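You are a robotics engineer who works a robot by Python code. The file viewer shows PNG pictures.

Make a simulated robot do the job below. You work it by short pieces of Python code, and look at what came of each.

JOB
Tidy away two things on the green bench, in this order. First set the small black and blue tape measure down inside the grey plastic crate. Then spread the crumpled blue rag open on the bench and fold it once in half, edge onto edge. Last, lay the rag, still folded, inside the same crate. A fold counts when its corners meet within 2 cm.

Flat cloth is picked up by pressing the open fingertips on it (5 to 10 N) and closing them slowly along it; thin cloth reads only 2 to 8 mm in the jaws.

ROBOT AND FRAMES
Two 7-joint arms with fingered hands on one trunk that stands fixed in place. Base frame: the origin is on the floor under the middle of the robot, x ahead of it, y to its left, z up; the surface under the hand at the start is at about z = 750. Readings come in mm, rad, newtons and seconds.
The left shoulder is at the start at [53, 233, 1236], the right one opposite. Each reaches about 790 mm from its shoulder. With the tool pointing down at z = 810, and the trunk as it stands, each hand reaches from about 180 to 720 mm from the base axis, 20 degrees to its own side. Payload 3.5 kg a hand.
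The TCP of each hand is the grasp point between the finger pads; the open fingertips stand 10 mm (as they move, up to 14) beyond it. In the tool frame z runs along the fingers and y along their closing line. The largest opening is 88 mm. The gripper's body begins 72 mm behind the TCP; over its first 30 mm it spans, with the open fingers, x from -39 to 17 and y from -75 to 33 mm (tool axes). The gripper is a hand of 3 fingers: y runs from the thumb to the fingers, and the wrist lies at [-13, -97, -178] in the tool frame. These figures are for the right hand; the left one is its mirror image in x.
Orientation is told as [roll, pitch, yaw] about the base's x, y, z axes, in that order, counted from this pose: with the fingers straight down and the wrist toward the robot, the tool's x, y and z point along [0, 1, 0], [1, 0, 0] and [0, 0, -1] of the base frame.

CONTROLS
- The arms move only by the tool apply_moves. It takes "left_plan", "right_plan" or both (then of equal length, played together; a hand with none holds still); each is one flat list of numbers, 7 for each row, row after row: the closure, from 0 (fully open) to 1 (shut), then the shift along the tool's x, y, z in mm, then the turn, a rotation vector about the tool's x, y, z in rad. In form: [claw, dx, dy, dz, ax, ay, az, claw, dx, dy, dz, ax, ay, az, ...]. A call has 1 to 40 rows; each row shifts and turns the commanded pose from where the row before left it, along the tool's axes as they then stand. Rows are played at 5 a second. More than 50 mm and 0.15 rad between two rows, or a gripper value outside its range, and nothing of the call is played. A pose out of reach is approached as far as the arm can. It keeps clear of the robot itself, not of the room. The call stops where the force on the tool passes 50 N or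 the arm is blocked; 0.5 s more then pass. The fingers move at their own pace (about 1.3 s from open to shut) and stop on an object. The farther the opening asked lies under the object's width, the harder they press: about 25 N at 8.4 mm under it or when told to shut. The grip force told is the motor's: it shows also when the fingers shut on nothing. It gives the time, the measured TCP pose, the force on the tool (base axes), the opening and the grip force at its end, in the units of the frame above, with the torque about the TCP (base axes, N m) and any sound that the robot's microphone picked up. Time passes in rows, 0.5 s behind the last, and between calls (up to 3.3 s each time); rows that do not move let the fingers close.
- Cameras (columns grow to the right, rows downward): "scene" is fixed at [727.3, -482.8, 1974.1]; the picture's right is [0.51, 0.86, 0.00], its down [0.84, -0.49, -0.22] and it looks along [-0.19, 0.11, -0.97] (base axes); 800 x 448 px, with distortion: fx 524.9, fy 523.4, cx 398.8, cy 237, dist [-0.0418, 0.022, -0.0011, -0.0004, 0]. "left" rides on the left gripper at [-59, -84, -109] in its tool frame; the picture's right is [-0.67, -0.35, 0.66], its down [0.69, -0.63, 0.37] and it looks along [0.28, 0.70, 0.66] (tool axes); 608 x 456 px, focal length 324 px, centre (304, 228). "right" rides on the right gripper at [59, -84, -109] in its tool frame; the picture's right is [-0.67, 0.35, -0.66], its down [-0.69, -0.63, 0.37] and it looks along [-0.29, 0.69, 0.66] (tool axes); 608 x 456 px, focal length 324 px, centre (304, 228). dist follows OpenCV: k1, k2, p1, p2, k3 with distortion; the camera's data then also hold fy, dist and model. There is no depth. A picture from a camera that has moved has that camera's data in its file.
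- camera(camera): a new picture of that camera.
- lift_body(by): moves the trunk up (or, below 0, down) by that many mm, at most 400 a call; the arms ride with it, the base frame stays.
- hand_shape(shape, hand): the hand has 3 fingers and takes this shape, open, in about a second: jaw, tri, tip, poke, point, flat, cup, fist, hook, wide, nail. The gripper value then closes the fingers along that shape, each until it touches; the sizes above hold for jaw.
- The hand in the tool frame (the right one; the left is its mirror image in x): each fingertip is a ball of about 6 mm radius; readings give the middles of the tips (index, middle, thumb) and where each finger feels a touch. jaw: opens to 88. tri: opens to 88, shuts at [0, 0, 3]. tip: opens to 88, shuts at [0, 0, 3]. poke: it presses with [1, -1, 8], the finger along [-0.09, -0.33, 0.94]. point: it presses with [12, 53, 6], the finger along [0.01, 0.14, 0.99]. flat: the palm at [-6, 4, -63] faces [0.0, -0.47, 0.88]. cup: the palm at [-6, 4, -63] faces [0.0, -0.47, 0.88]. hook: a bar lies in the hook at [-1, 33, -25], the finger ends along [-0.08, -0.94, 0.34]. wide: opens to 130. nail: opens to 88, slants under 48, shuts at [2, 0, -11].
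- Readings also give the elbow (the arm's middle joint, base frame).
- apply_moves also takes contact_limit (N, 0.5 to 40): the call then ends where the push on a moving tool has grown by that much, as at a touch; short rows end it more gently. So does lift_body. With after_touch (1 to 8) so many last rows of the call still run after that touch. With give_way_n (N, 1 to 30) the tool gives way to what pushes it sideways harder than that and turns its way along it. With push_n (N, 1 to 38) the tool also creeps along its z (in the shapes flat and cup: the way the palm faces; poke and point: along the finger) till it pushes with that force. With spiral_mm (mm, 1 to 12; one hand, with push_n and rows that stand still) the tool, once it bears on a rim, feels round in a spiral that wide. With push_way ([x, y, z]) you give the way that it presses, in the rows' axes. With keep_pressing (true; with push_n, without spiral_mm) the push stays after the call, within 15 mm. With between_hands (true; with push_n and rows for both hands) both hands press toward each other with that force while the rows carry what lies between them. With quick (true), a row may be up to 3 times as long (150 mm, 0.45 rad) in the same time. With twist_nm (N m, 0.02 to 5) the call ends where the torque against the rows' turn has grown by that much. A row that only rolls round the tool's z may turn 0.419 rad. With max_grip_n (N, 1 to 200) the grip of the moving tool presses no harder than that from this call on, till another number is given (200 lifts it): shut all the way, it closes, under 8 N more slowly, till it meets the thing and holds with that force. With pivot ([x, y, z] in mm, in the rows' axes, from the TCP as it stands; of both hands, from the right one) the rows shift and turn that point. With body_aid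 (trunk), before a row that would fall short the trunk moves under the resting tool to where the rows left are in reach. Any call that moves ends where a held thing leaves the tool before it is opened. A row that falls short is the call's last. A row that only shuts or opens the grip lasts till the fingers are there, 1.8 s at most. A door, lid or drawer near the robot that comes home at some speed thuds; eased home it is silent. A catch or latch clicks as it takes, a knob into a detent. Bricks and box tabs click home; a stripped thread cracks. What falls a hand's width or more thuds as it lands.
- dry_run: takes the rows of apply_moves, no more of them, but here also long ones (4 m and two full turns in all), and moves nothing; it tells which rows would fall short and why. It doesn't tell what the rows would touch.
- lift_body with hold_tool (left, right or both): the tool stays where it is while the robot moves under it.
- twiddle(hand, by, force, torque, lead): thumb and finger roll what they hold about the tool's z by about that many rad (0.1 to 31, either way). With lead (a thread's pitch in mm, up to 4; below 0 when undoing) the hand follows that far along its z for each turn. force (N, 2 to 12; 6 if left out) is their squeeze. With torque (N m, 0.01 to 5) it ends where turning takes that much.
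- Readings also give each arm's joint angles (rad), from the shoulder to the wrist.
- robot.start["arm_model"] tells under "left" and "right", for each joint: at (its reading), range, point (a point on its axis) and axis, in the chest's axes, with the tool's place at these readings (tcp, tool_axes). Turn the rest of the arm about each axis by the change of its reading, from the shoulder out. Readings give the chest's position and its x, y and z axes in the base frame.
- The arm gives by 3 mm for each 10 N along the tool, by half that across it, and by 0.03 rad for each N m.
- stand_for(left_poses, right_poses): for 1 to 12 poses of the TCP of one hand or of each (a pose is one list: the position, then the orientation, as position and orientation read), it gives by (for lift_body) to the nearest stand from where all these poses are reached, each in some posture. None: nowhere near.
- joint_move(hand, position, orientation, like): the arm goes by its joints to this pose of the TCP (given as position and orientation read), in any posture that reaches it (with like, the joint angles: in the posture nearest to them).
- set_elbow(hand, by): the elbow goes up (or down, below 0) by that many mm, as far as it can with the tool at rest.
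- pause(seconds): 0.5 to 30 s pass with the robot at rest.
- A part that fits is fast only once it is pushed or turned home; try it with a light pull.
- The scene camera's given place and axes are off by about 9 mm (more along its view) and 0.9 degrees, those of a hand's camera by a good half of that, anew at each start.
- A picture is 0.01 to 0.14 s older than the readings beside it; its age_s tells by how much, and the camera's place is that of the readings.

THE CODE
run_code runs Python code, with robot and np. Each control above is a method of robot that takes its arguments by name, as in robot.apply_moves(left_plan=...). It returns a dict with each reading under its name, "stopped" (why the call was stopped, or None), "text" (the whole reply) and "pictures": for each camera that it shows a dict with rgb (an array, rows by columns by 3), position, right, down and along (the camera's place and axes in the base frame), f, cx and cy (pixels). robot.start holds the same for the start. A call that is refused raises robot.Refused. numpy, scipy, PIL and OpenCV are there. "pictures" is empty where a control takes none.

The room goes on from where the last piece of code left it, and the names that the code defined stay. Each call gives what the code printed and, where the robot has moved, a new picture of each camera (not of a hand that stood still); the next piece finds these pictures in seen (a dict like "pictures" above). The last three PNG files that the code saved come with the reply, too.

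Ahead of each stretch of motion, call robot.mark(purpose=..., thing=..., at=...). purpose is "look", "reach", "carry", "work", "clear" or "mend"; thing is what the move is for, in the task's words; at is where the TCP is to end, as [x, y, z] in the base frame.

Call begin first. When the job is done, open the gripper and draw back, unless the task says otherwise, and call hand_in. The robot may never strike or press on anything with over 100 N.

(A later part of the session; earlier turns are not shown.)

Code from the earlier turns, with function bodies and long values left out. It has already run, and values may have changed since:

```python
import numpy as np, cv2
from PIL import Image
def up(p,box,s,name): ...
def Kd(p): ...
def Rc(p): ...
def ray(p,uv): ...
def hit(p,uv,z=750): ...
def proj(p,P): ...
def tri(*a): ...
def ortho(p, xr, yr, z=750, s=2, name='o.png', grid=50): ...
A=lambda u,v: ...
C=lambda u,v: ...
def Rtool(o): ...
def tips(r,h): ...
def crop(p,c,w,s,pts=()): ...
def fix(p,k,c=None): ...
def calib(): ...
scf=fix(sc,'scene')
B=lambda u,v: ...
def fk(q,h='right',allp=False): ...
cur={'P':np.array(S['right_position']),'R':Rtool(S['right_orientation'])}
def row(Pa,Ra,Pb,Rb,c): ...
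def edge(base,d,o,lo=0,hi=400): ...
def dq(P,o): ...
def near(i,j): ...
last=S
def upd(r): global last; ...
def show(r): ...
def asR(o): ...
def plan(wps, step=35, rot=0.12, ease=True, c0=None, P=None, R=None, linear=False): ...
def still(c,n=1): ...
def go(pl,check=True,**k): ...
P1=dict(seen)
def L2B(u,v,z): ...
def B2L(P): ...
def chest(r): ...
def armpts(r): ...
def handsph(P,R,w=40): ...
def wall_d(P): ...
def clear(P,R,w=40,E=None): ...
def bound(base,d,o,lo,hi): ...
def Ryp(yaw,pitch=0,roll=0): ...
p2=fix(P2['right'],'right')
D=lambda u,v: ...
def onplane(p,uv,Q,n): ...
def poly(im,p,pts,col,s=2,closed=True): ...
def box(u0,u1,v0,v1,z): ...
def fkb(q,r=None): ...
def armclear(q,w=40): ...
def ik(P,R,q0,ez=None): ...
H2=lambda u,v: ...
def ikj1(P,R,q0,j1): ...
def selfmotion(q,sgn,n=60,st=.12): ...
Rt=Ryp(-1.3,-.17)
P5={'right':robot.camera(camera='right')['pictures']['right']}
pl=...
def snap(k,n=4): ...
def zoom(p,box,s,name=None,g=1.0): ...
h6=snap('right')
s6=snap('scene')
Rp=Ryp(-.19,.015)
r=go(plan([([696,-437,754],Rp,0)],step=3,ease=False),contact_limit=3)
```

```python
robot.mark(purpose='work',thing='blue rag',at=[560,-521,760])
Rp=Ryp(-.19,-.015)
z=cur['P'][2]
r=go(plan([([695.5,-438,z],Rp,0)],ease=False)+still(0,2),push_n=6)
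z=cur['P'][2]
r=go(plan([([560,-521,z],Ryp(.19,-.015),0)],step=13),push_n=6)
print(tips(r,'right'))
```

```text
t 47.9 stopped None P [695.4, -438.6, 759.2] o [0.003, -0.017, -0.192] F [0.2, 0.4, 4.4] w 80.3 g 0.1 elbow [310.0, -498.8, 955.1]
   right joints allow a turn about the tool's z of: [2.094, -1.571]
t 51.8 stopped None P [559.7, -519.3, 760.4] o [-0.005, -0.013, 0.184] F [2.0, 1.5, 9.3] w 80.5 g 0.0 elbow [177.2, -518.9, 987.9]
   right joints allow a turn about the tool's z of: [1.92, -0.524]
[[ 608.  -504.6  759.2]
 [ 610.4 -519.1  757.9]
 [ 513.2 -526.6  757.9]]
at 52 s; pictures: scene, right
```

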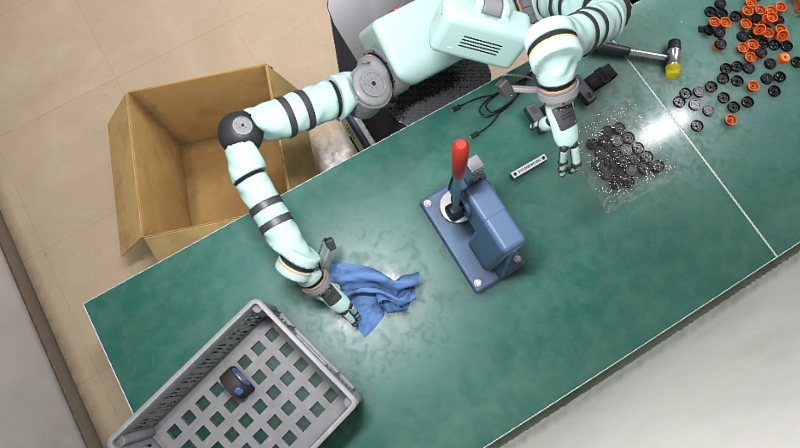

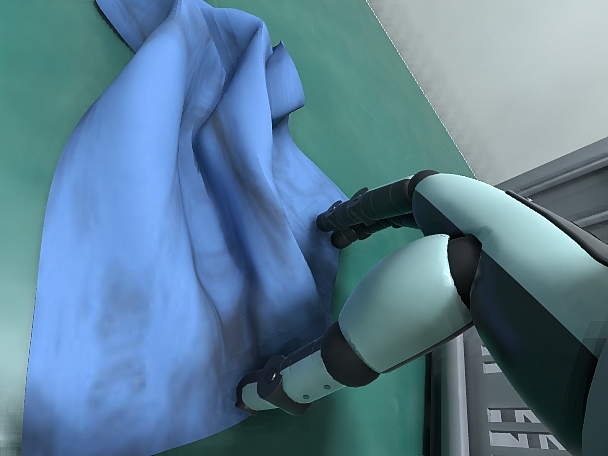

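```python
h7=snap('right');s7=snap('scene')
zoom(s7,(320,245,435,345),9,'a.png')
ortho(s7,(430,760),(-570,-280),z=755,s=3,name='b.png')
ortho(h7,(430,760),(-570,-280),z=755,s=3,name='c.png')
```

```text
at 58 s; pictures: a.png, b.png, c.png
```

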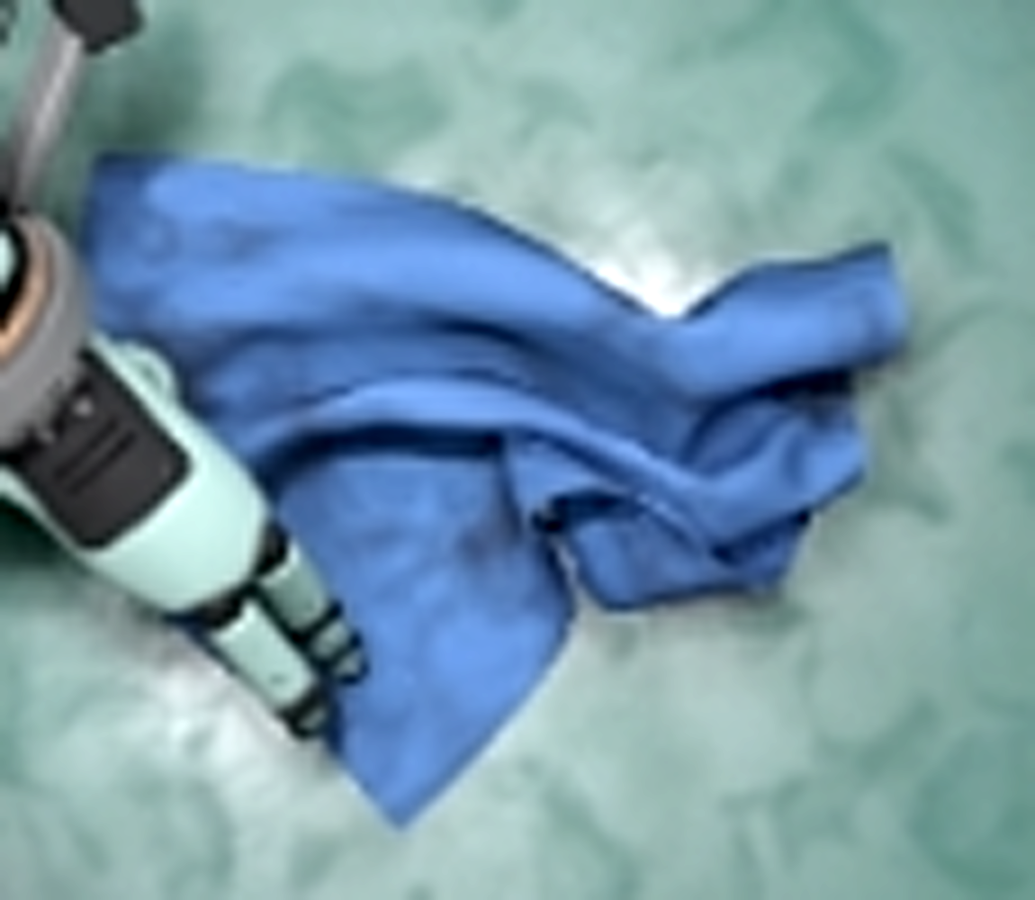

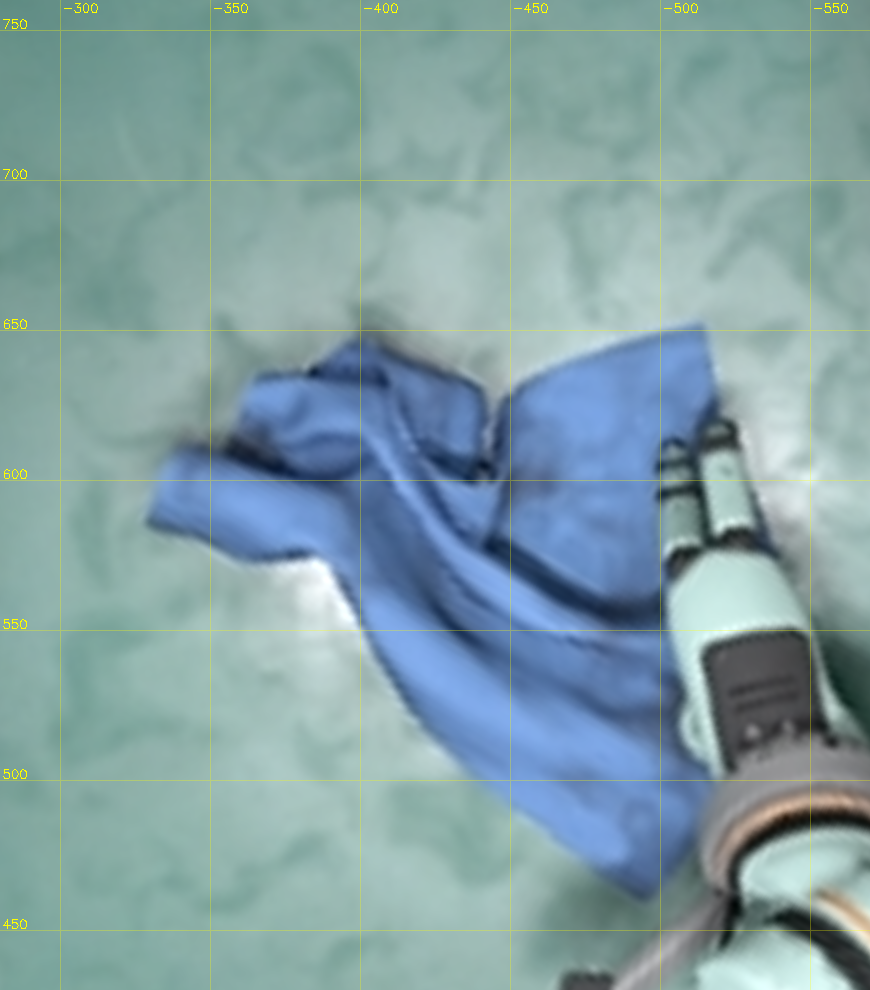

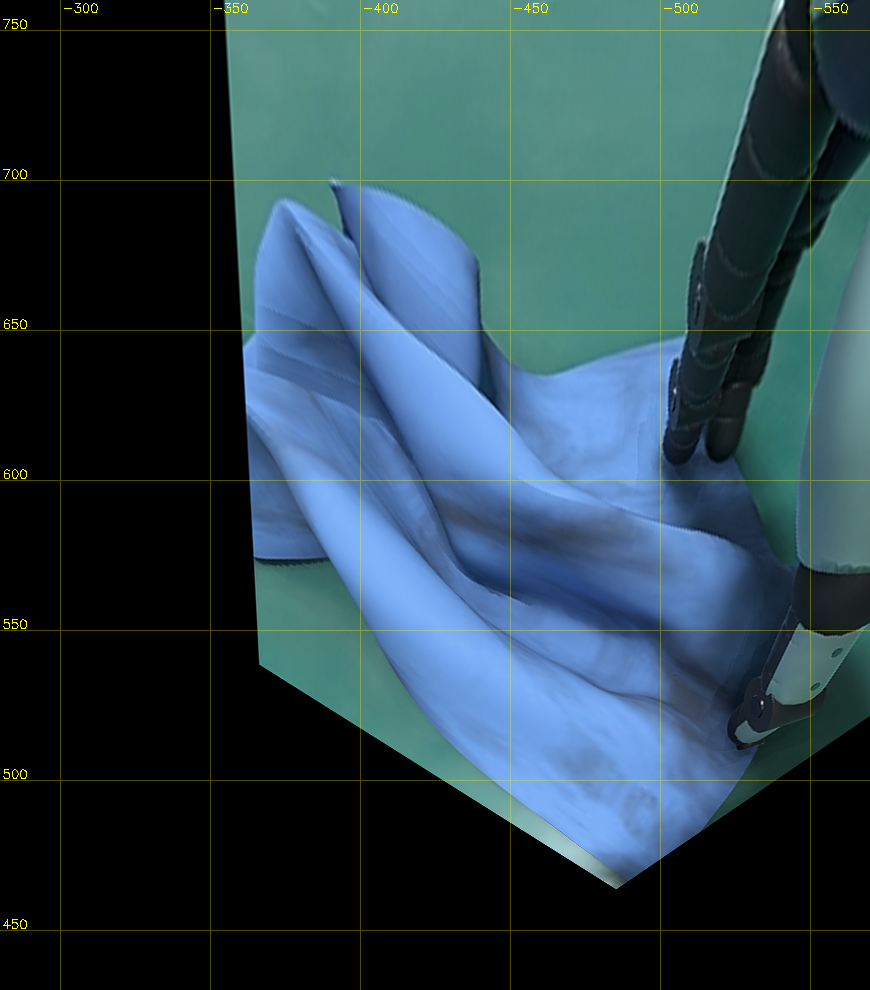

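```python
p1=fix(P1['right'],'right')
print('hub',tri((p1,(500,92)),(p2,(518,80)),(scf,A(600,338))))
o,v=ray(scf,A(645,55));ts=np.linspace(700,1100,400);L=o+ts[:,None]*v
d=np.array([590-530,10-55.]);d/=np.linalg.norm(d);e=(proj(p1,L)-[590,12])@np.array([-d[1],d[0]]);print('lever tip',L[np.argmin(abs(e))])
robot.mark(purpose='reach',thing='blue rag',at=[588,-338,760])
r=go(plan([([560,-517,790],Ryp(.19,0),0),([572,-440,835],Ryp(.3,0),.5),([586,-345,825],Ryp(.4,0),.85)],step=28,c0=0))
h8=snap('right');s8=snap('scene')
zoom(h8,(60,130,400,456),3,'a.png')
ortho(h8,(520,700),(-470,-290),z=757,s=5,name='b.png',grid=20)
```

```text
hub (array([ 539.3, -236.1,  951.5]), [0.2, 0.7, 0.5])
lever tip [ 500.5 -224.5 1219.3]
t 61.2 stopped None P [586.9, -344.1, 821.3] o [0.004, -0.002, 0.401] F [-0.1, -0.4, 0.0] w 16.3 g 3.4 elbow [238.5, -517.6, 982.2]
   right joints allow a turn about the tool's z of: [1.571, -1.047]
at 61 s; pictures: scene, right, a.png, b.png
```

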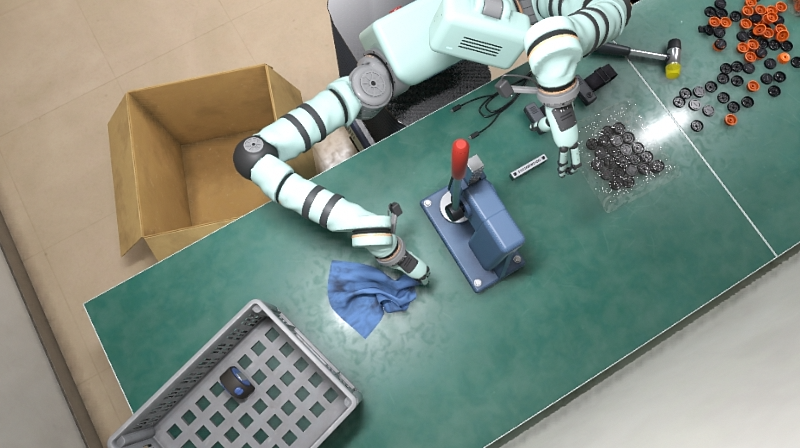

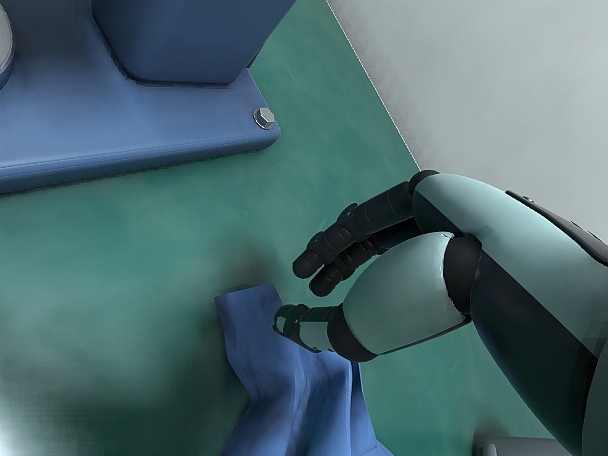

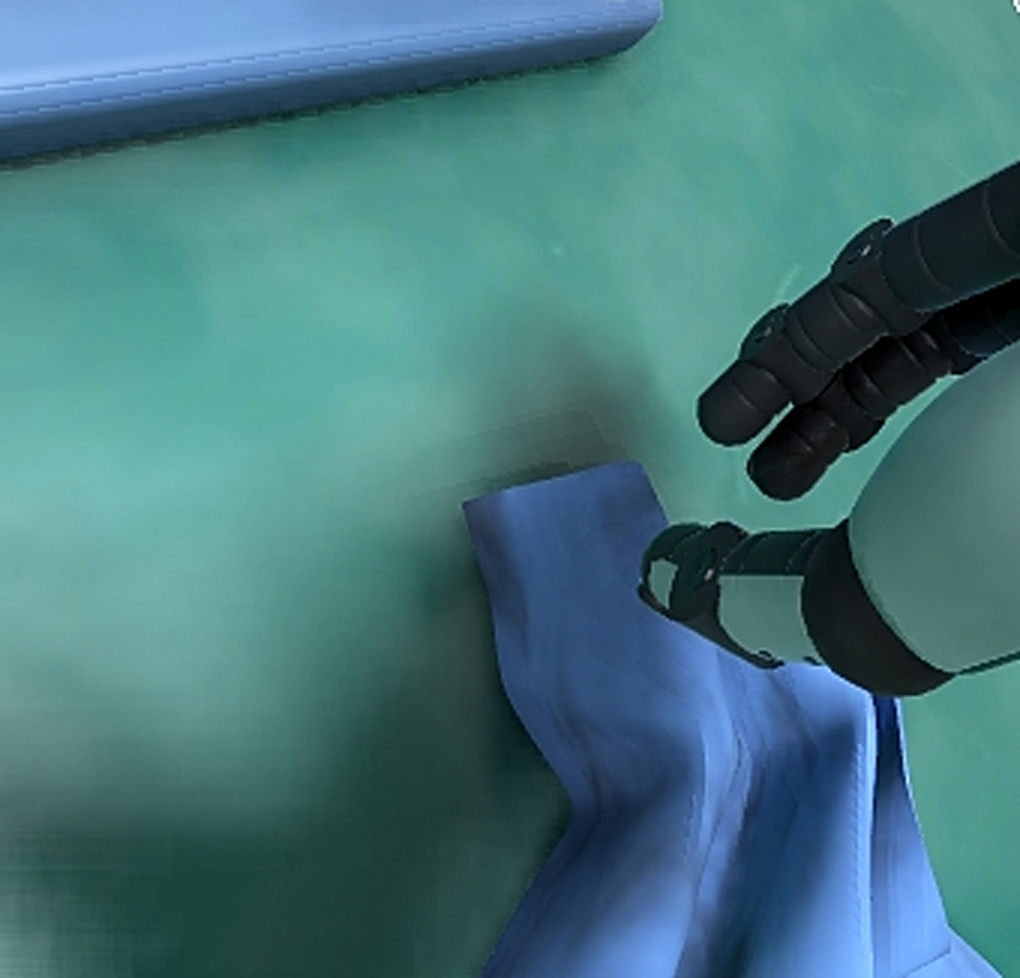

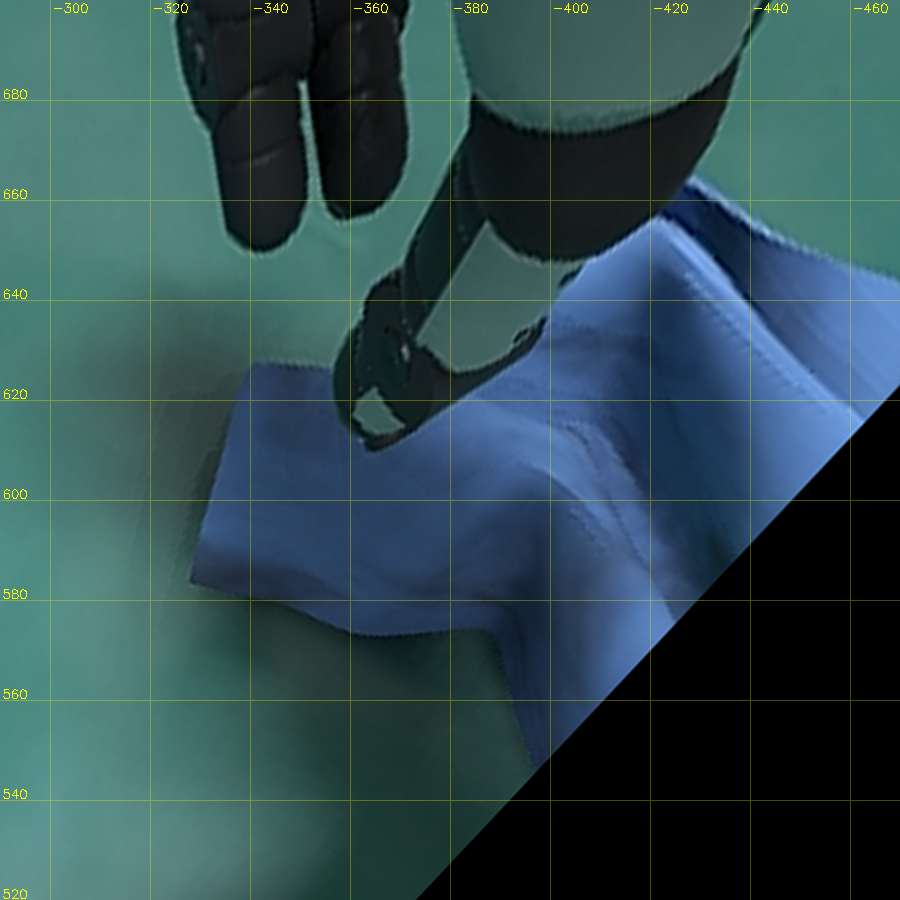

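```python
def fingers_at(xy,R,z):  # TCP that puts the pair of shut fingertips at xy
    d=R@np.array([-2,8,3.]);return [xy[0]-d[0],xy[1]-d[1],z]
Ra=Ryp(.15,.2)
Pa=fingers_at((590,-346),Ra,762)
wps=[(fingers_at(xy,Ryp(y,.2),761),Ryp(y,.2),.95) for xy,y in [((545,-318),.25),((495,-303),.38),((452,-299),.48)]]
print(robot.dry_run(right_plan=plan([(Pa,Ra,.95)]+wps,step=20))['text'])
r=go(plan([(Pa[:2]+[772],Ra,.95)],step=20))
r=go(plan([(Pa[:2]+[754],Ra,.95)],step=3,ease=False),contact_limit=3)
print(tips(r,'right'))
```

```text
every row is in reach
right fingertips at the last pose, as now bent (base frame): [[452.0, -291.0, 756.0], [459.0, -304.0, 756.0], [430.0, -308.0, 761.0]]
t 62.4 stopped None P [581.5, -345.9, 771.9] o [-0.001, 0.199, 0.149] F [0.3, 0.1, -0.4] w 5.1 g 0.2 elbow [272.3, -512.7, 969.2]
   right joints allow a turn about the tool's z of: [1.396, -1.222]
t 64.0 stopped stopped in row 5 (right hand): the force on the tool changed by as much as was asked; the commanded pose now lies on the row's line, as far along as the tool got P [581.3, -345.1, 762.0] o [0.004, 0.205, 0.153] F [-0.8, 0.5, -0.1] w 5.9 g 0.0 elbow [273.9, -514.2, 964.1]
   right joints allow a turn about the tool's z of: [1.396, -1.222]
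   stopped in row 5 (right hand): the force on the tool changed by as much as was asked; the commanded pose now lies on the row's line, as far along as the tool got
[[ 587.8 -338.2  757. ]
 [ 589.7 -353.   757.5]
 [ 572.4 -346.7  762. ]]
at 64 s; pictures: scene, right
```

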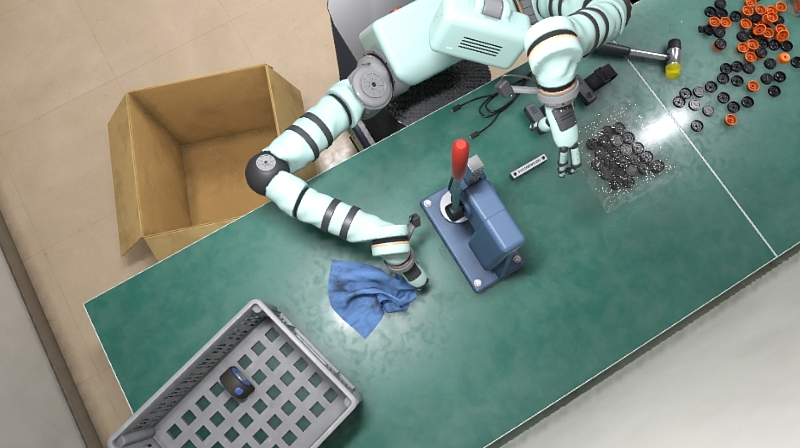

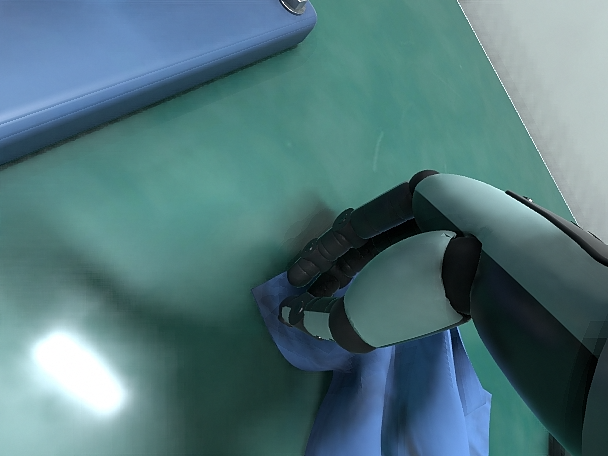

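```python
robot.mark(purpose='work',thing='blue rag',at=[447,-303,761])
wps=[(fingers_at(xy,Ryp(y,.2),761.5),Ryp(y,.2),.95) for xy,y in [((545,-320),.25),((495,-304),.38),((455,-300),.48)]]
r=go(still(.95,2)+plan(wps,step=14),push_n=4)
print(tips(r,'right'))
def look(name='a.png',xr=(400,740),yr=(-580,-230),n=3):
    s=snap('scene',n);ortho(s,xr,yr,z=753,s=3,name=name);return s
s9=look()
```

```text
t 67.2 stopped None P [447.7, -301.6, 762.3] o [-0.003, 0.205, 0.477] F [-0.2, 0.7, -0.3] w 5.0 g 0.1 elbow [175.1, -516.1, 998.9]
   right joints allow a turn about the tool's z of: [0.175, -1.047]
[[ 451.9 -293.5  757.7]
 [ 458.2 -306.4  757.9]
 [ 439.7 -306.   762.4]]
at 67 s; pictures: scene, right, a.png
```

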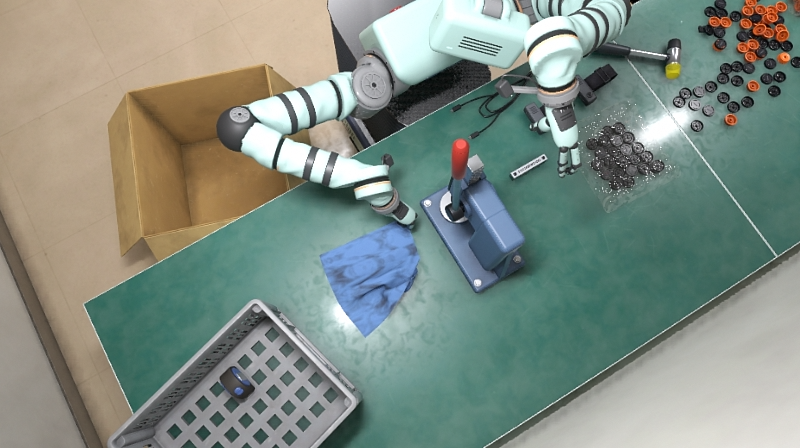

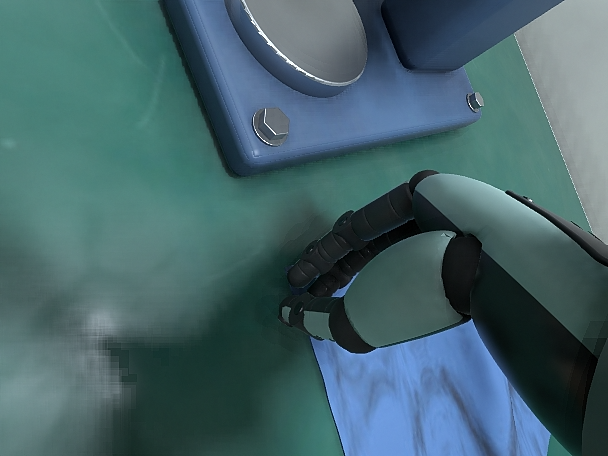

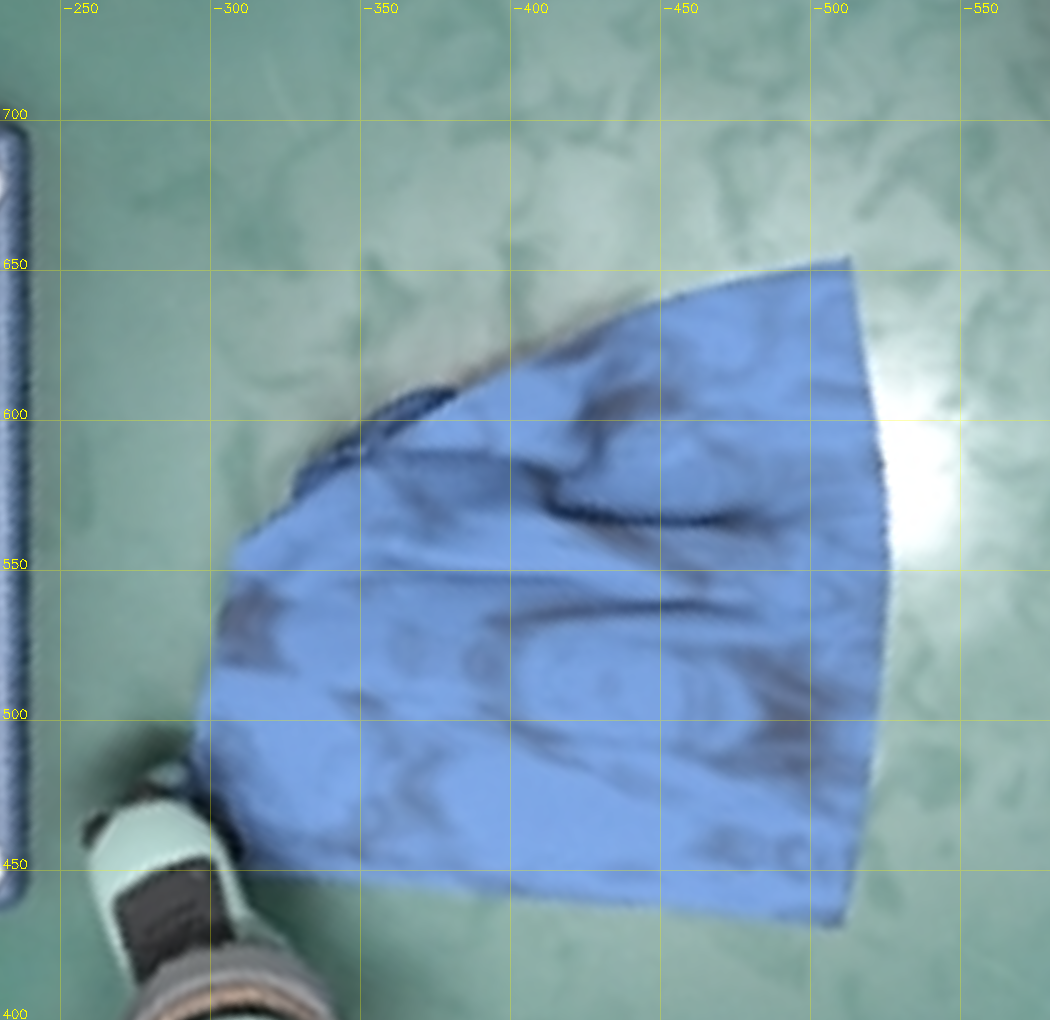

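```python
s9=snap('scene',8);h9=snap('right')
zoom(s9,(378,235,430,312),14,'a.png')
l9=snap('left',1);zoom(l9,(400,0,608,200),4,'b.png')
```

```text
at 67 s; pictures: a.png, b.png
```

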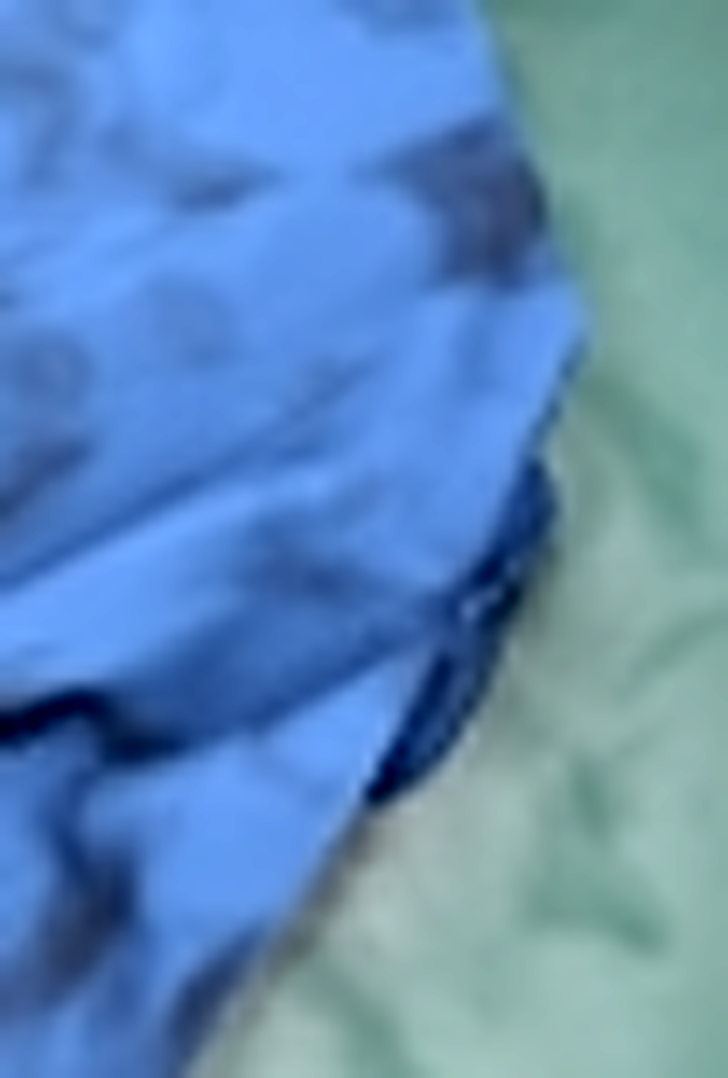

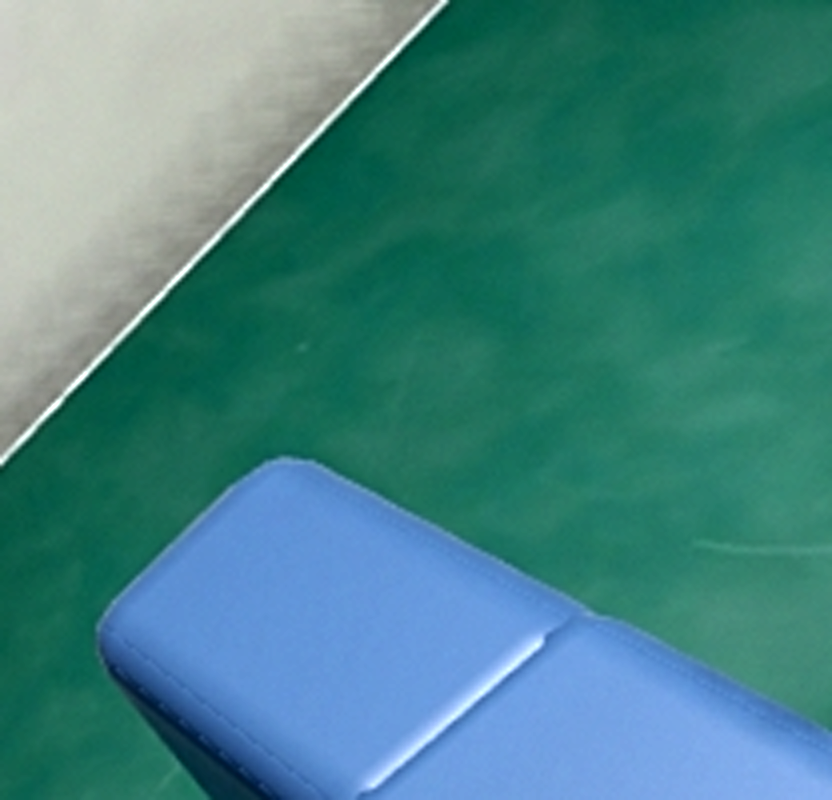

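```python
def seg_d(P,a,b):
    a=np.array(a,float);b=np.array(b,float);t=np.clip((P-a)@(b-a)/((b-a)@(b-a)),0,1);return np.linalg.norm(P-a-t*(b-a))
def box_d(P,lo,hi): return np.linalg.norm(np.maximum(np.maximum(np.array(lo)-P,P-np.array(hi)),0))
def press_d(P): return min(box_d(P,(437,-242,700),(700,-95,785)),box_d(P,(480,-200,880),(670,-130,1000)),box_d(P,(600,-200,700),(690,-130,1000)),
    seg_d(P,(539,-222,951),(539,-190,951))-26,seg_d(P,(539,-225,951),(500,-225,1219))-14)
def gaps(w=40): return [round(min(min(wall_d(p),press_d(p))-r for p,r in handsph(P,R,w))) for P,R in plan.poses]
robot.mark(purpose='reach',thing='blue rag',at=[640,-385,825])
pl=plan([([450,-306,790],Ryp(.45,.2),.95),([530,-370,825],Ryp(.1,.25),.8),([640,-385,825],Ryp(-.5,.35),.6)],step=28)
print(gaps())
r=go(pl)
h10=snap('right');s10=look('b.png')
print(proj(h10,[[595,-350,760]]))
zoom(h10,(0,130,340,456),3,'a.png',g=.8)
```

```text
[32, 48, 69, 91, 76, 58, 44, 41, 49, 67, 78]
t 69.9 stopped None P [641.0, -385.3, 826.5] o [0.001, 0.348, -0.495] F [0.0, 0.6, -0.5] w 34.3 g 0.1 elbow [345.7, -482.9, 958.0]
   right joints allow a turn about the tool's z of: [1.222, -1.571]
[[173.5 359.8]]
at 70 s; pictures: scene, right, b.png, a.png
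```

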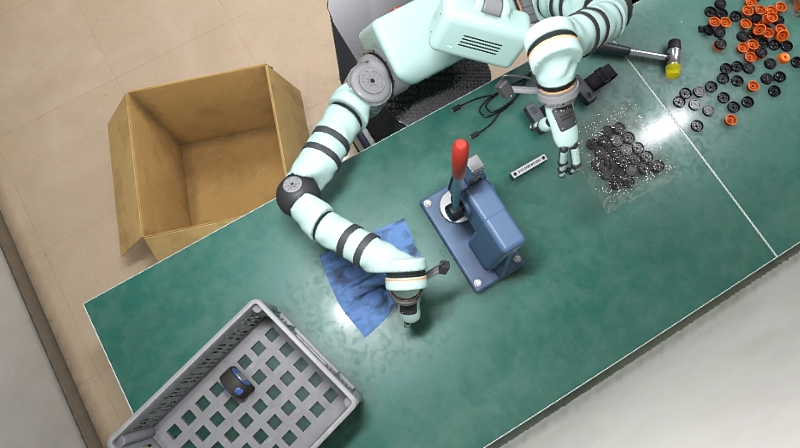

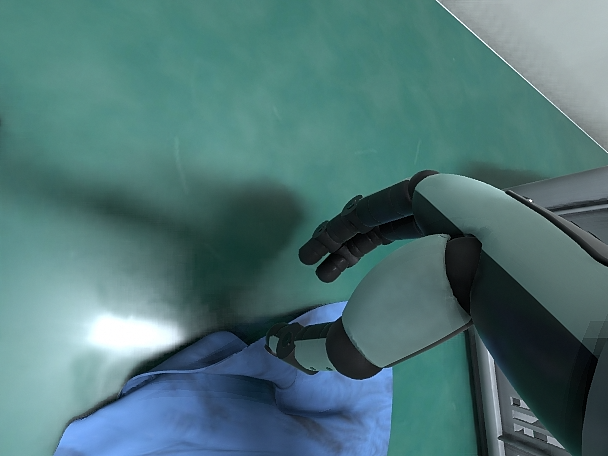

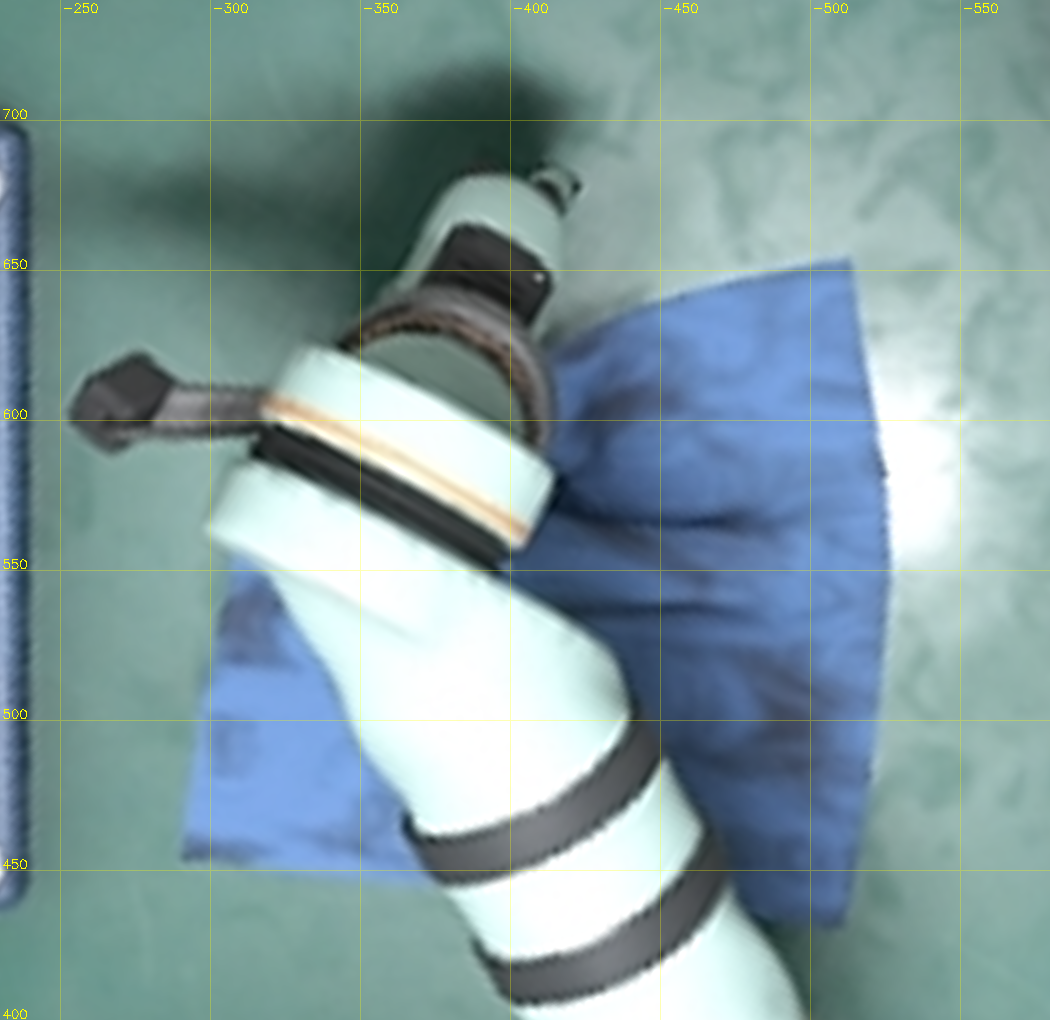

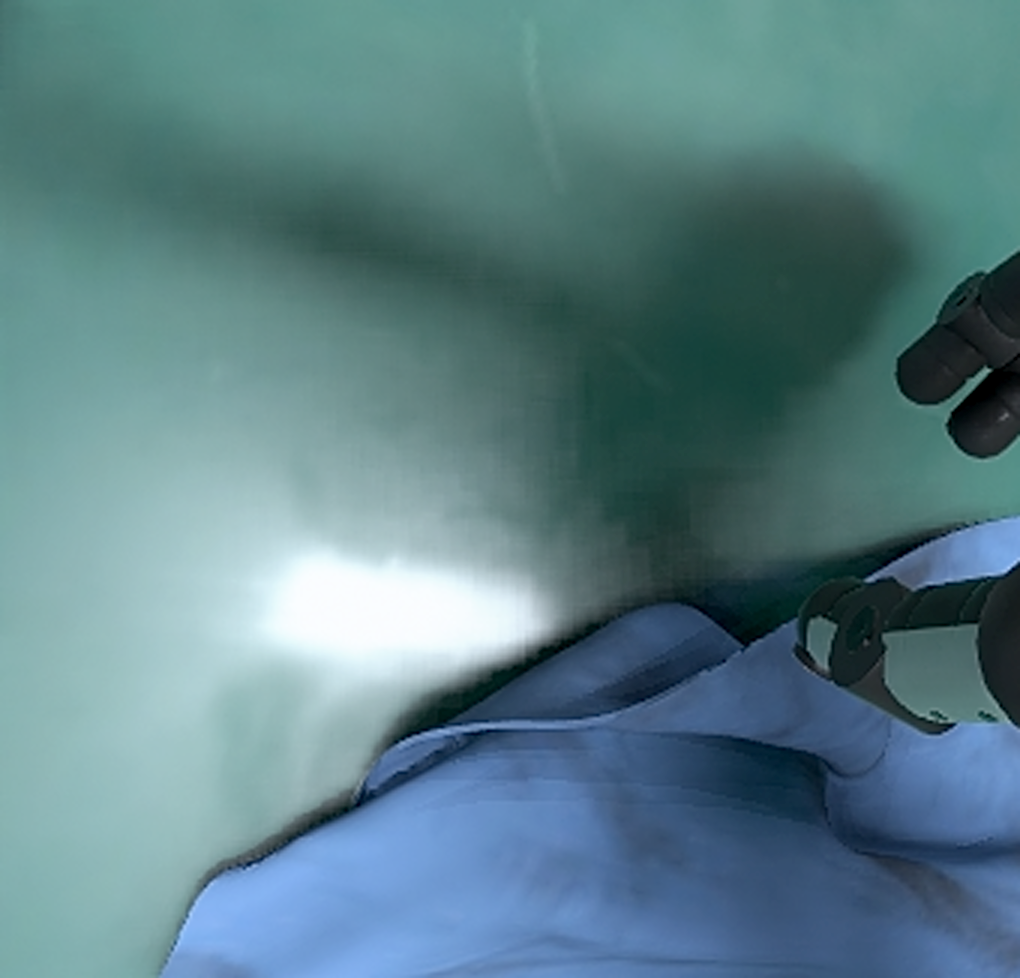

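```python
h10=snap('right',8)
zoom(h10,(50,310,290,456),5,'a.png',g=.8)
ortho(h10,(520,680),(-470,-280),z=753,s=6,name='b.png',grid=20)
Z=lambda u,v:(378+(u+.5)/14-.5,235+(v+.5)/14-.5)
Y=lambda u,v:(0+(u+.5)/3-.5,130+(v+.5)/3-.5)
print(tri((s9,Z(585,320)),(h10,Y(210,878))))
print(tri((s9,Z(552,520)),(h10,Y(385,752))))
print(tri((s9,Z(372,805)),(h10,Y(690,606))))
for uv in [(420,738),(520,722),(620,710),(700,672),(760,635)]:
    o,v=ray(h10,Y(*uv));print(uv,[(z,np.round((proj(s9,o+v*(z-o[2])/v[2])[0]-[378,235]+.5)*14).tolist()) for z in (752,765,780,795)])
```

```text
(array([ 557.6, -308.9,  745. ]), [2.3, 2.3])
(array([ 583.9, -331. ,  758.6]), [0.9, 0.9])
(array([ 611. , -381.5,  749.7]), [1.2, 1.2])
(420, 738) [(752, [524.0, 538.0]), (765, [545.0, 537.0]), (780, [570.0, 535.0]), (795, [595.0, 533.0])]
(520, 722) [(752, [452.0, 606.0]), (765, [477.0, 601.0]), (780, [506.0, 595.0]), (795, [536.0, 589.0])]
(620, 710) [(752, [369.0, 678.0]), (765, [398.0, 669.0]), (780, [433.0, 659.0]), (795, [468.0, 648.0])]
(700, 672) [(752, [319.0, 766.0]), (765, [351.0, 752.0]), (780, [389.0, 736.0]), (795, [427.0, 719.0])]
(760, 635) [(752, [286.0, 844.0]), (765, [320.0, 826.0]), (780, [360.0, 805.0]), (795, [400.0, 783.0])]
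at 70 s; pictures: a.png, b.png
```

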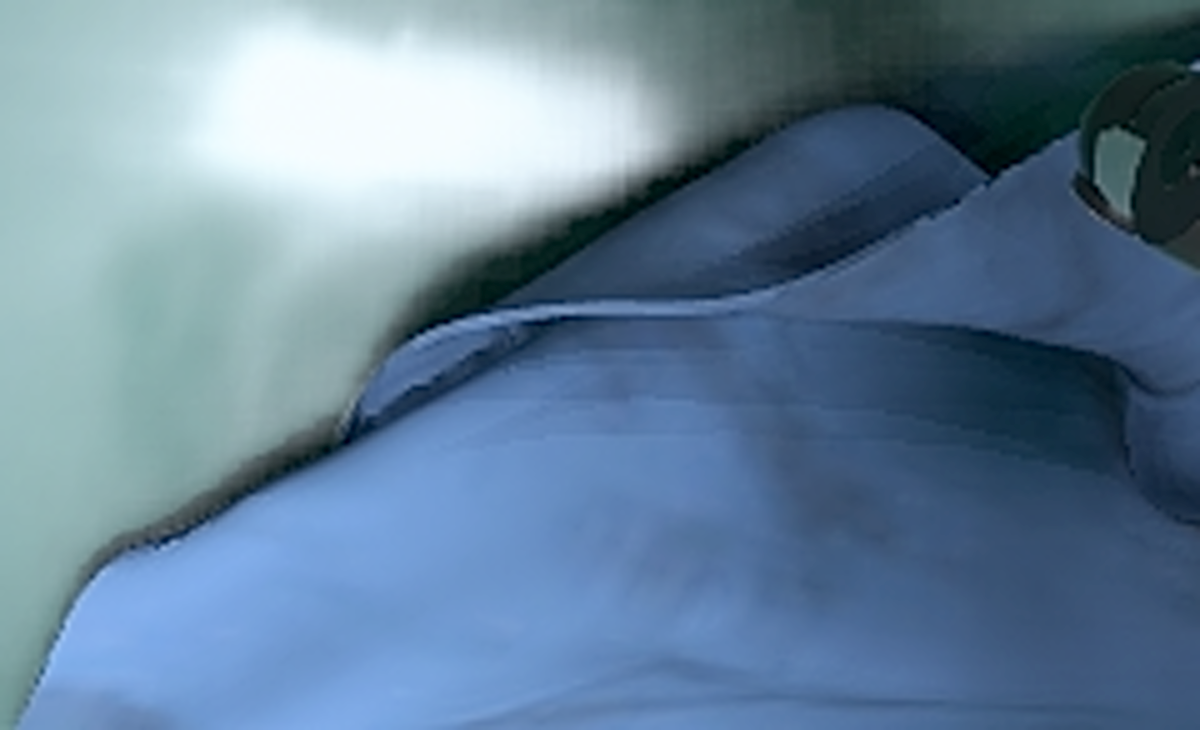

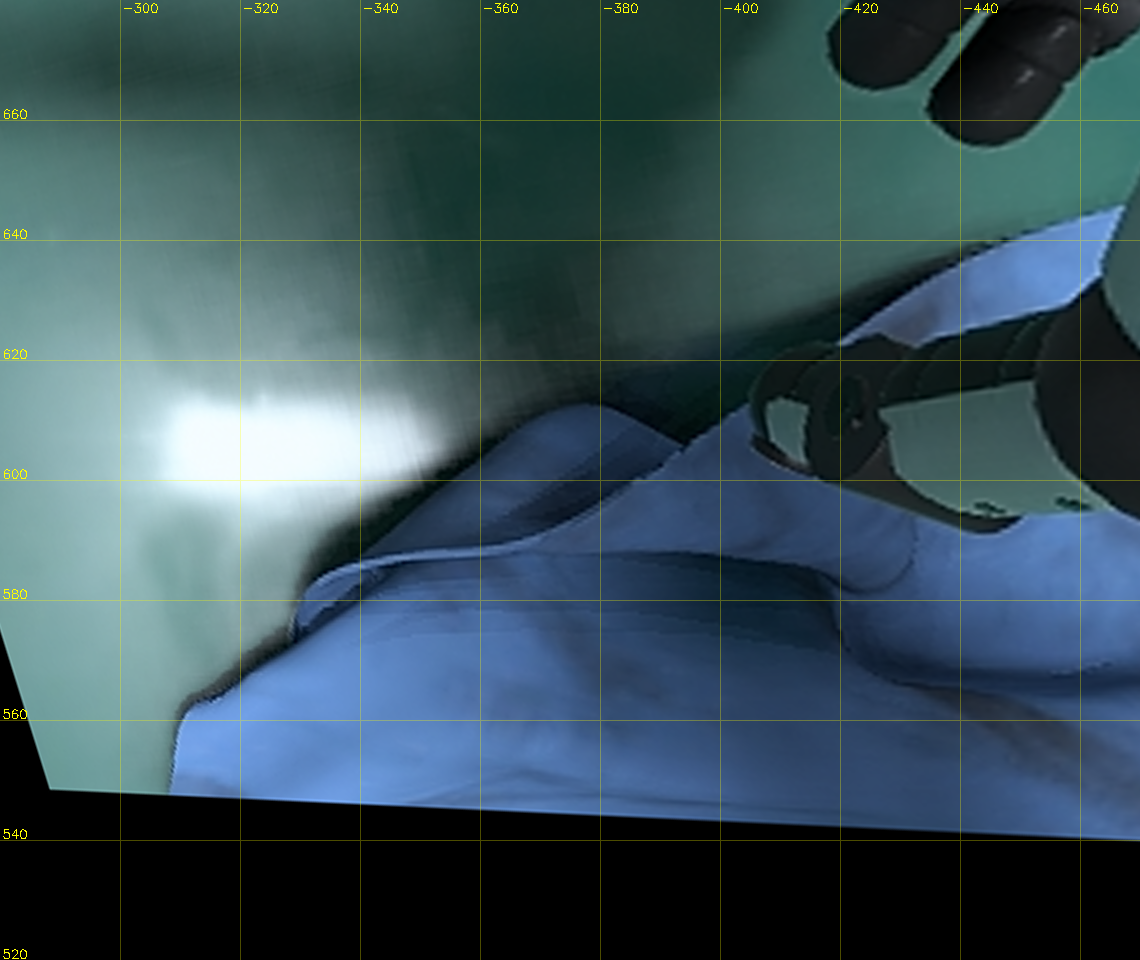

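```python
for uv,z in [((520,722),766),((620,710),780),((700,672),783)]: print(hit(h10,Y(*uv),z))
Rw=Ryp(.45,0)
robot.mark(purpose='reach',thing='blue rag',at=[596,-360,773])
pl=plan([([600,-364,808],Ryp(.35,.04),.72),([596,-360,773],Rw,.72)],step=18,c0=.6);print(gaps())
r=go(pl)
h=snap('right');zoom(h,(160,170,420,420),4,'a.png',g=.8)
```

```text
[ 590.9 -349.9  766. ]
[ 596.9 -362.9  780. ]
[ 604.7 -374.5  783. ]
[70, 56, 47, 42, 43, 48, 57, 68, 78, 89, 91]
t 72.5 stopped None P [596.5, -360.9, 772.2] o [0.001, 0.005, 0.449] F [-0.1, 0.1, 0.2] w 25.2 g 0.0 elbow [243.1, -517.3, 973.4]
   right joints allow a turn about the tool's z of: [1.745, -1.222]
at 72 s; pictures: scene, right, a.png
```

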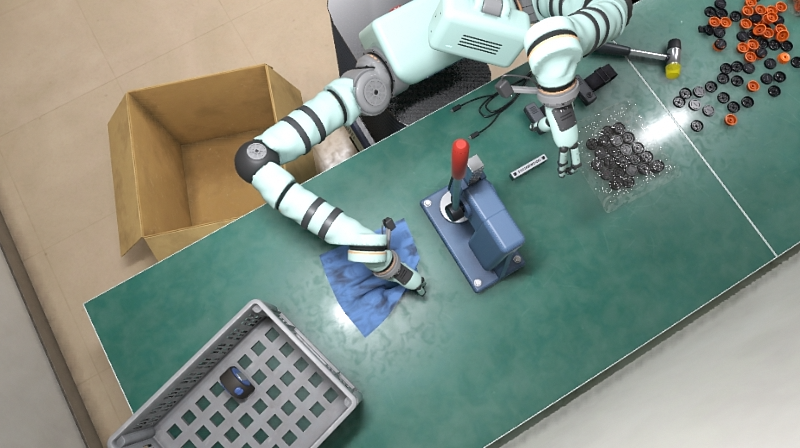

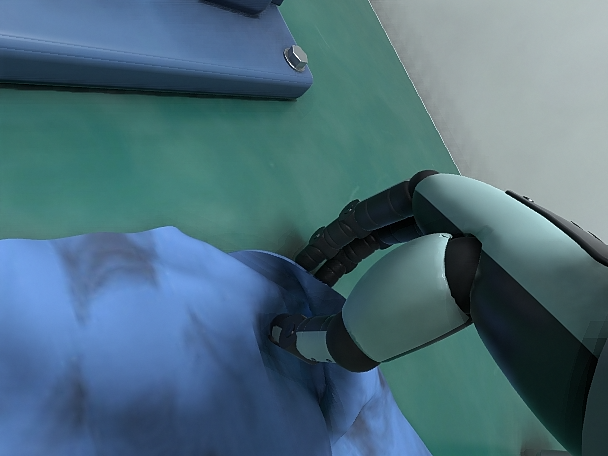

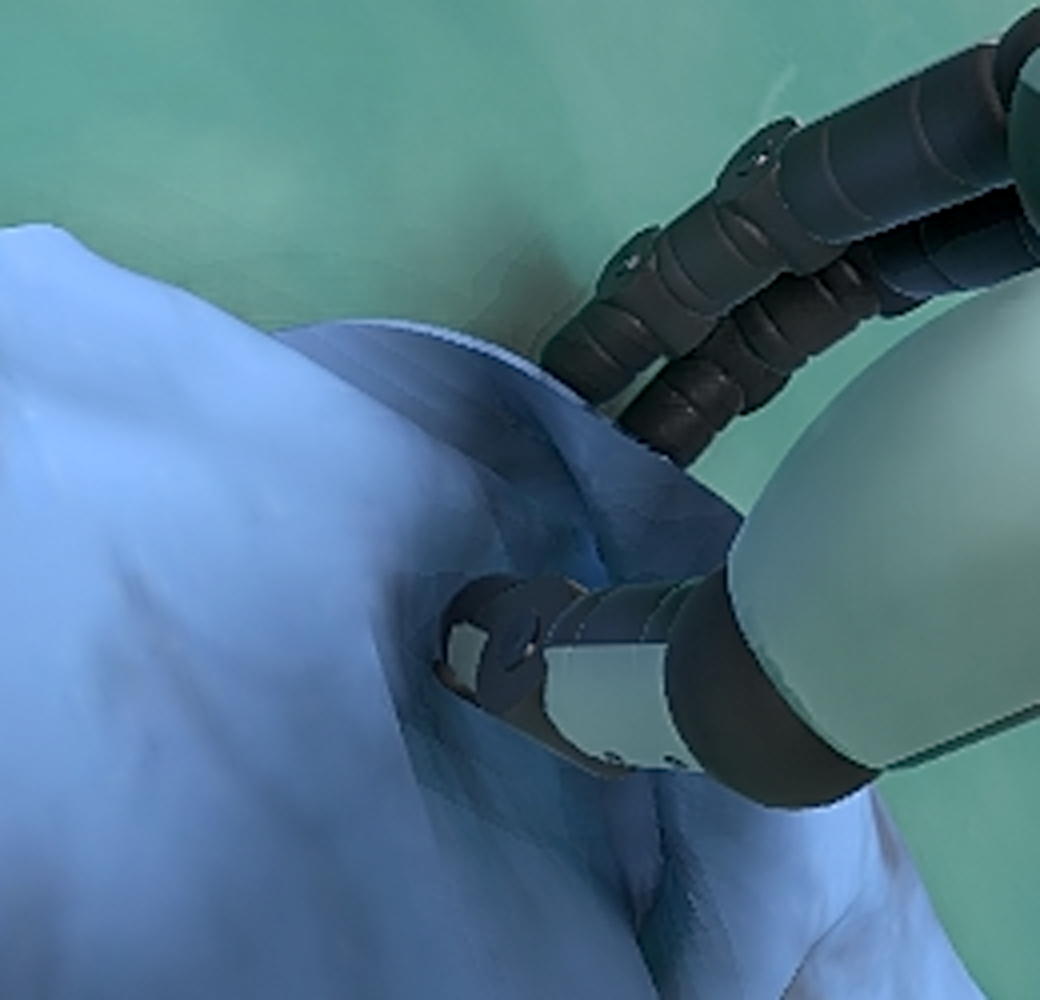

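```python
robot.mark(purpose='work',thing='blue rag',at=[655,-332,785])
r=go(still(.82)+still(.92)+still(1,2))
pl=plan([([610,-353,795],Ryp(.35,0),1),([640,-338,797],Ryp(.15,0),1),([653,-334,785],Ryp(0,0),1)],step=13);print(gaps(5))
r=go(pl)
s11=look()
```

```text
t 74.6 stopped None P [595.2, -359.3, 772.4] o [0.003, -0.004, 0.449] F [0.2, -0.1, -0.6] w 6.3 g 12.0 elbow [241.4, -515.7, 968.9]
   right joints allow a turn about the tool's z of: [1.745, -1.222]
[91, 78, 67, 53, 39, 28, 24, 26]
t 76.7 stopped None P [654.2, -331.7, 784.8] o [-0.004, -0.005, -0.002] F [0.7, 0.2, 0.1] w 2.4 g 12.0 elbow [310.9, -501.5, 937.1]
   right joints allow a turn about the tool's z of: [1.396, -1.745]
at 77 s; pictures: scene, right, a.png
```

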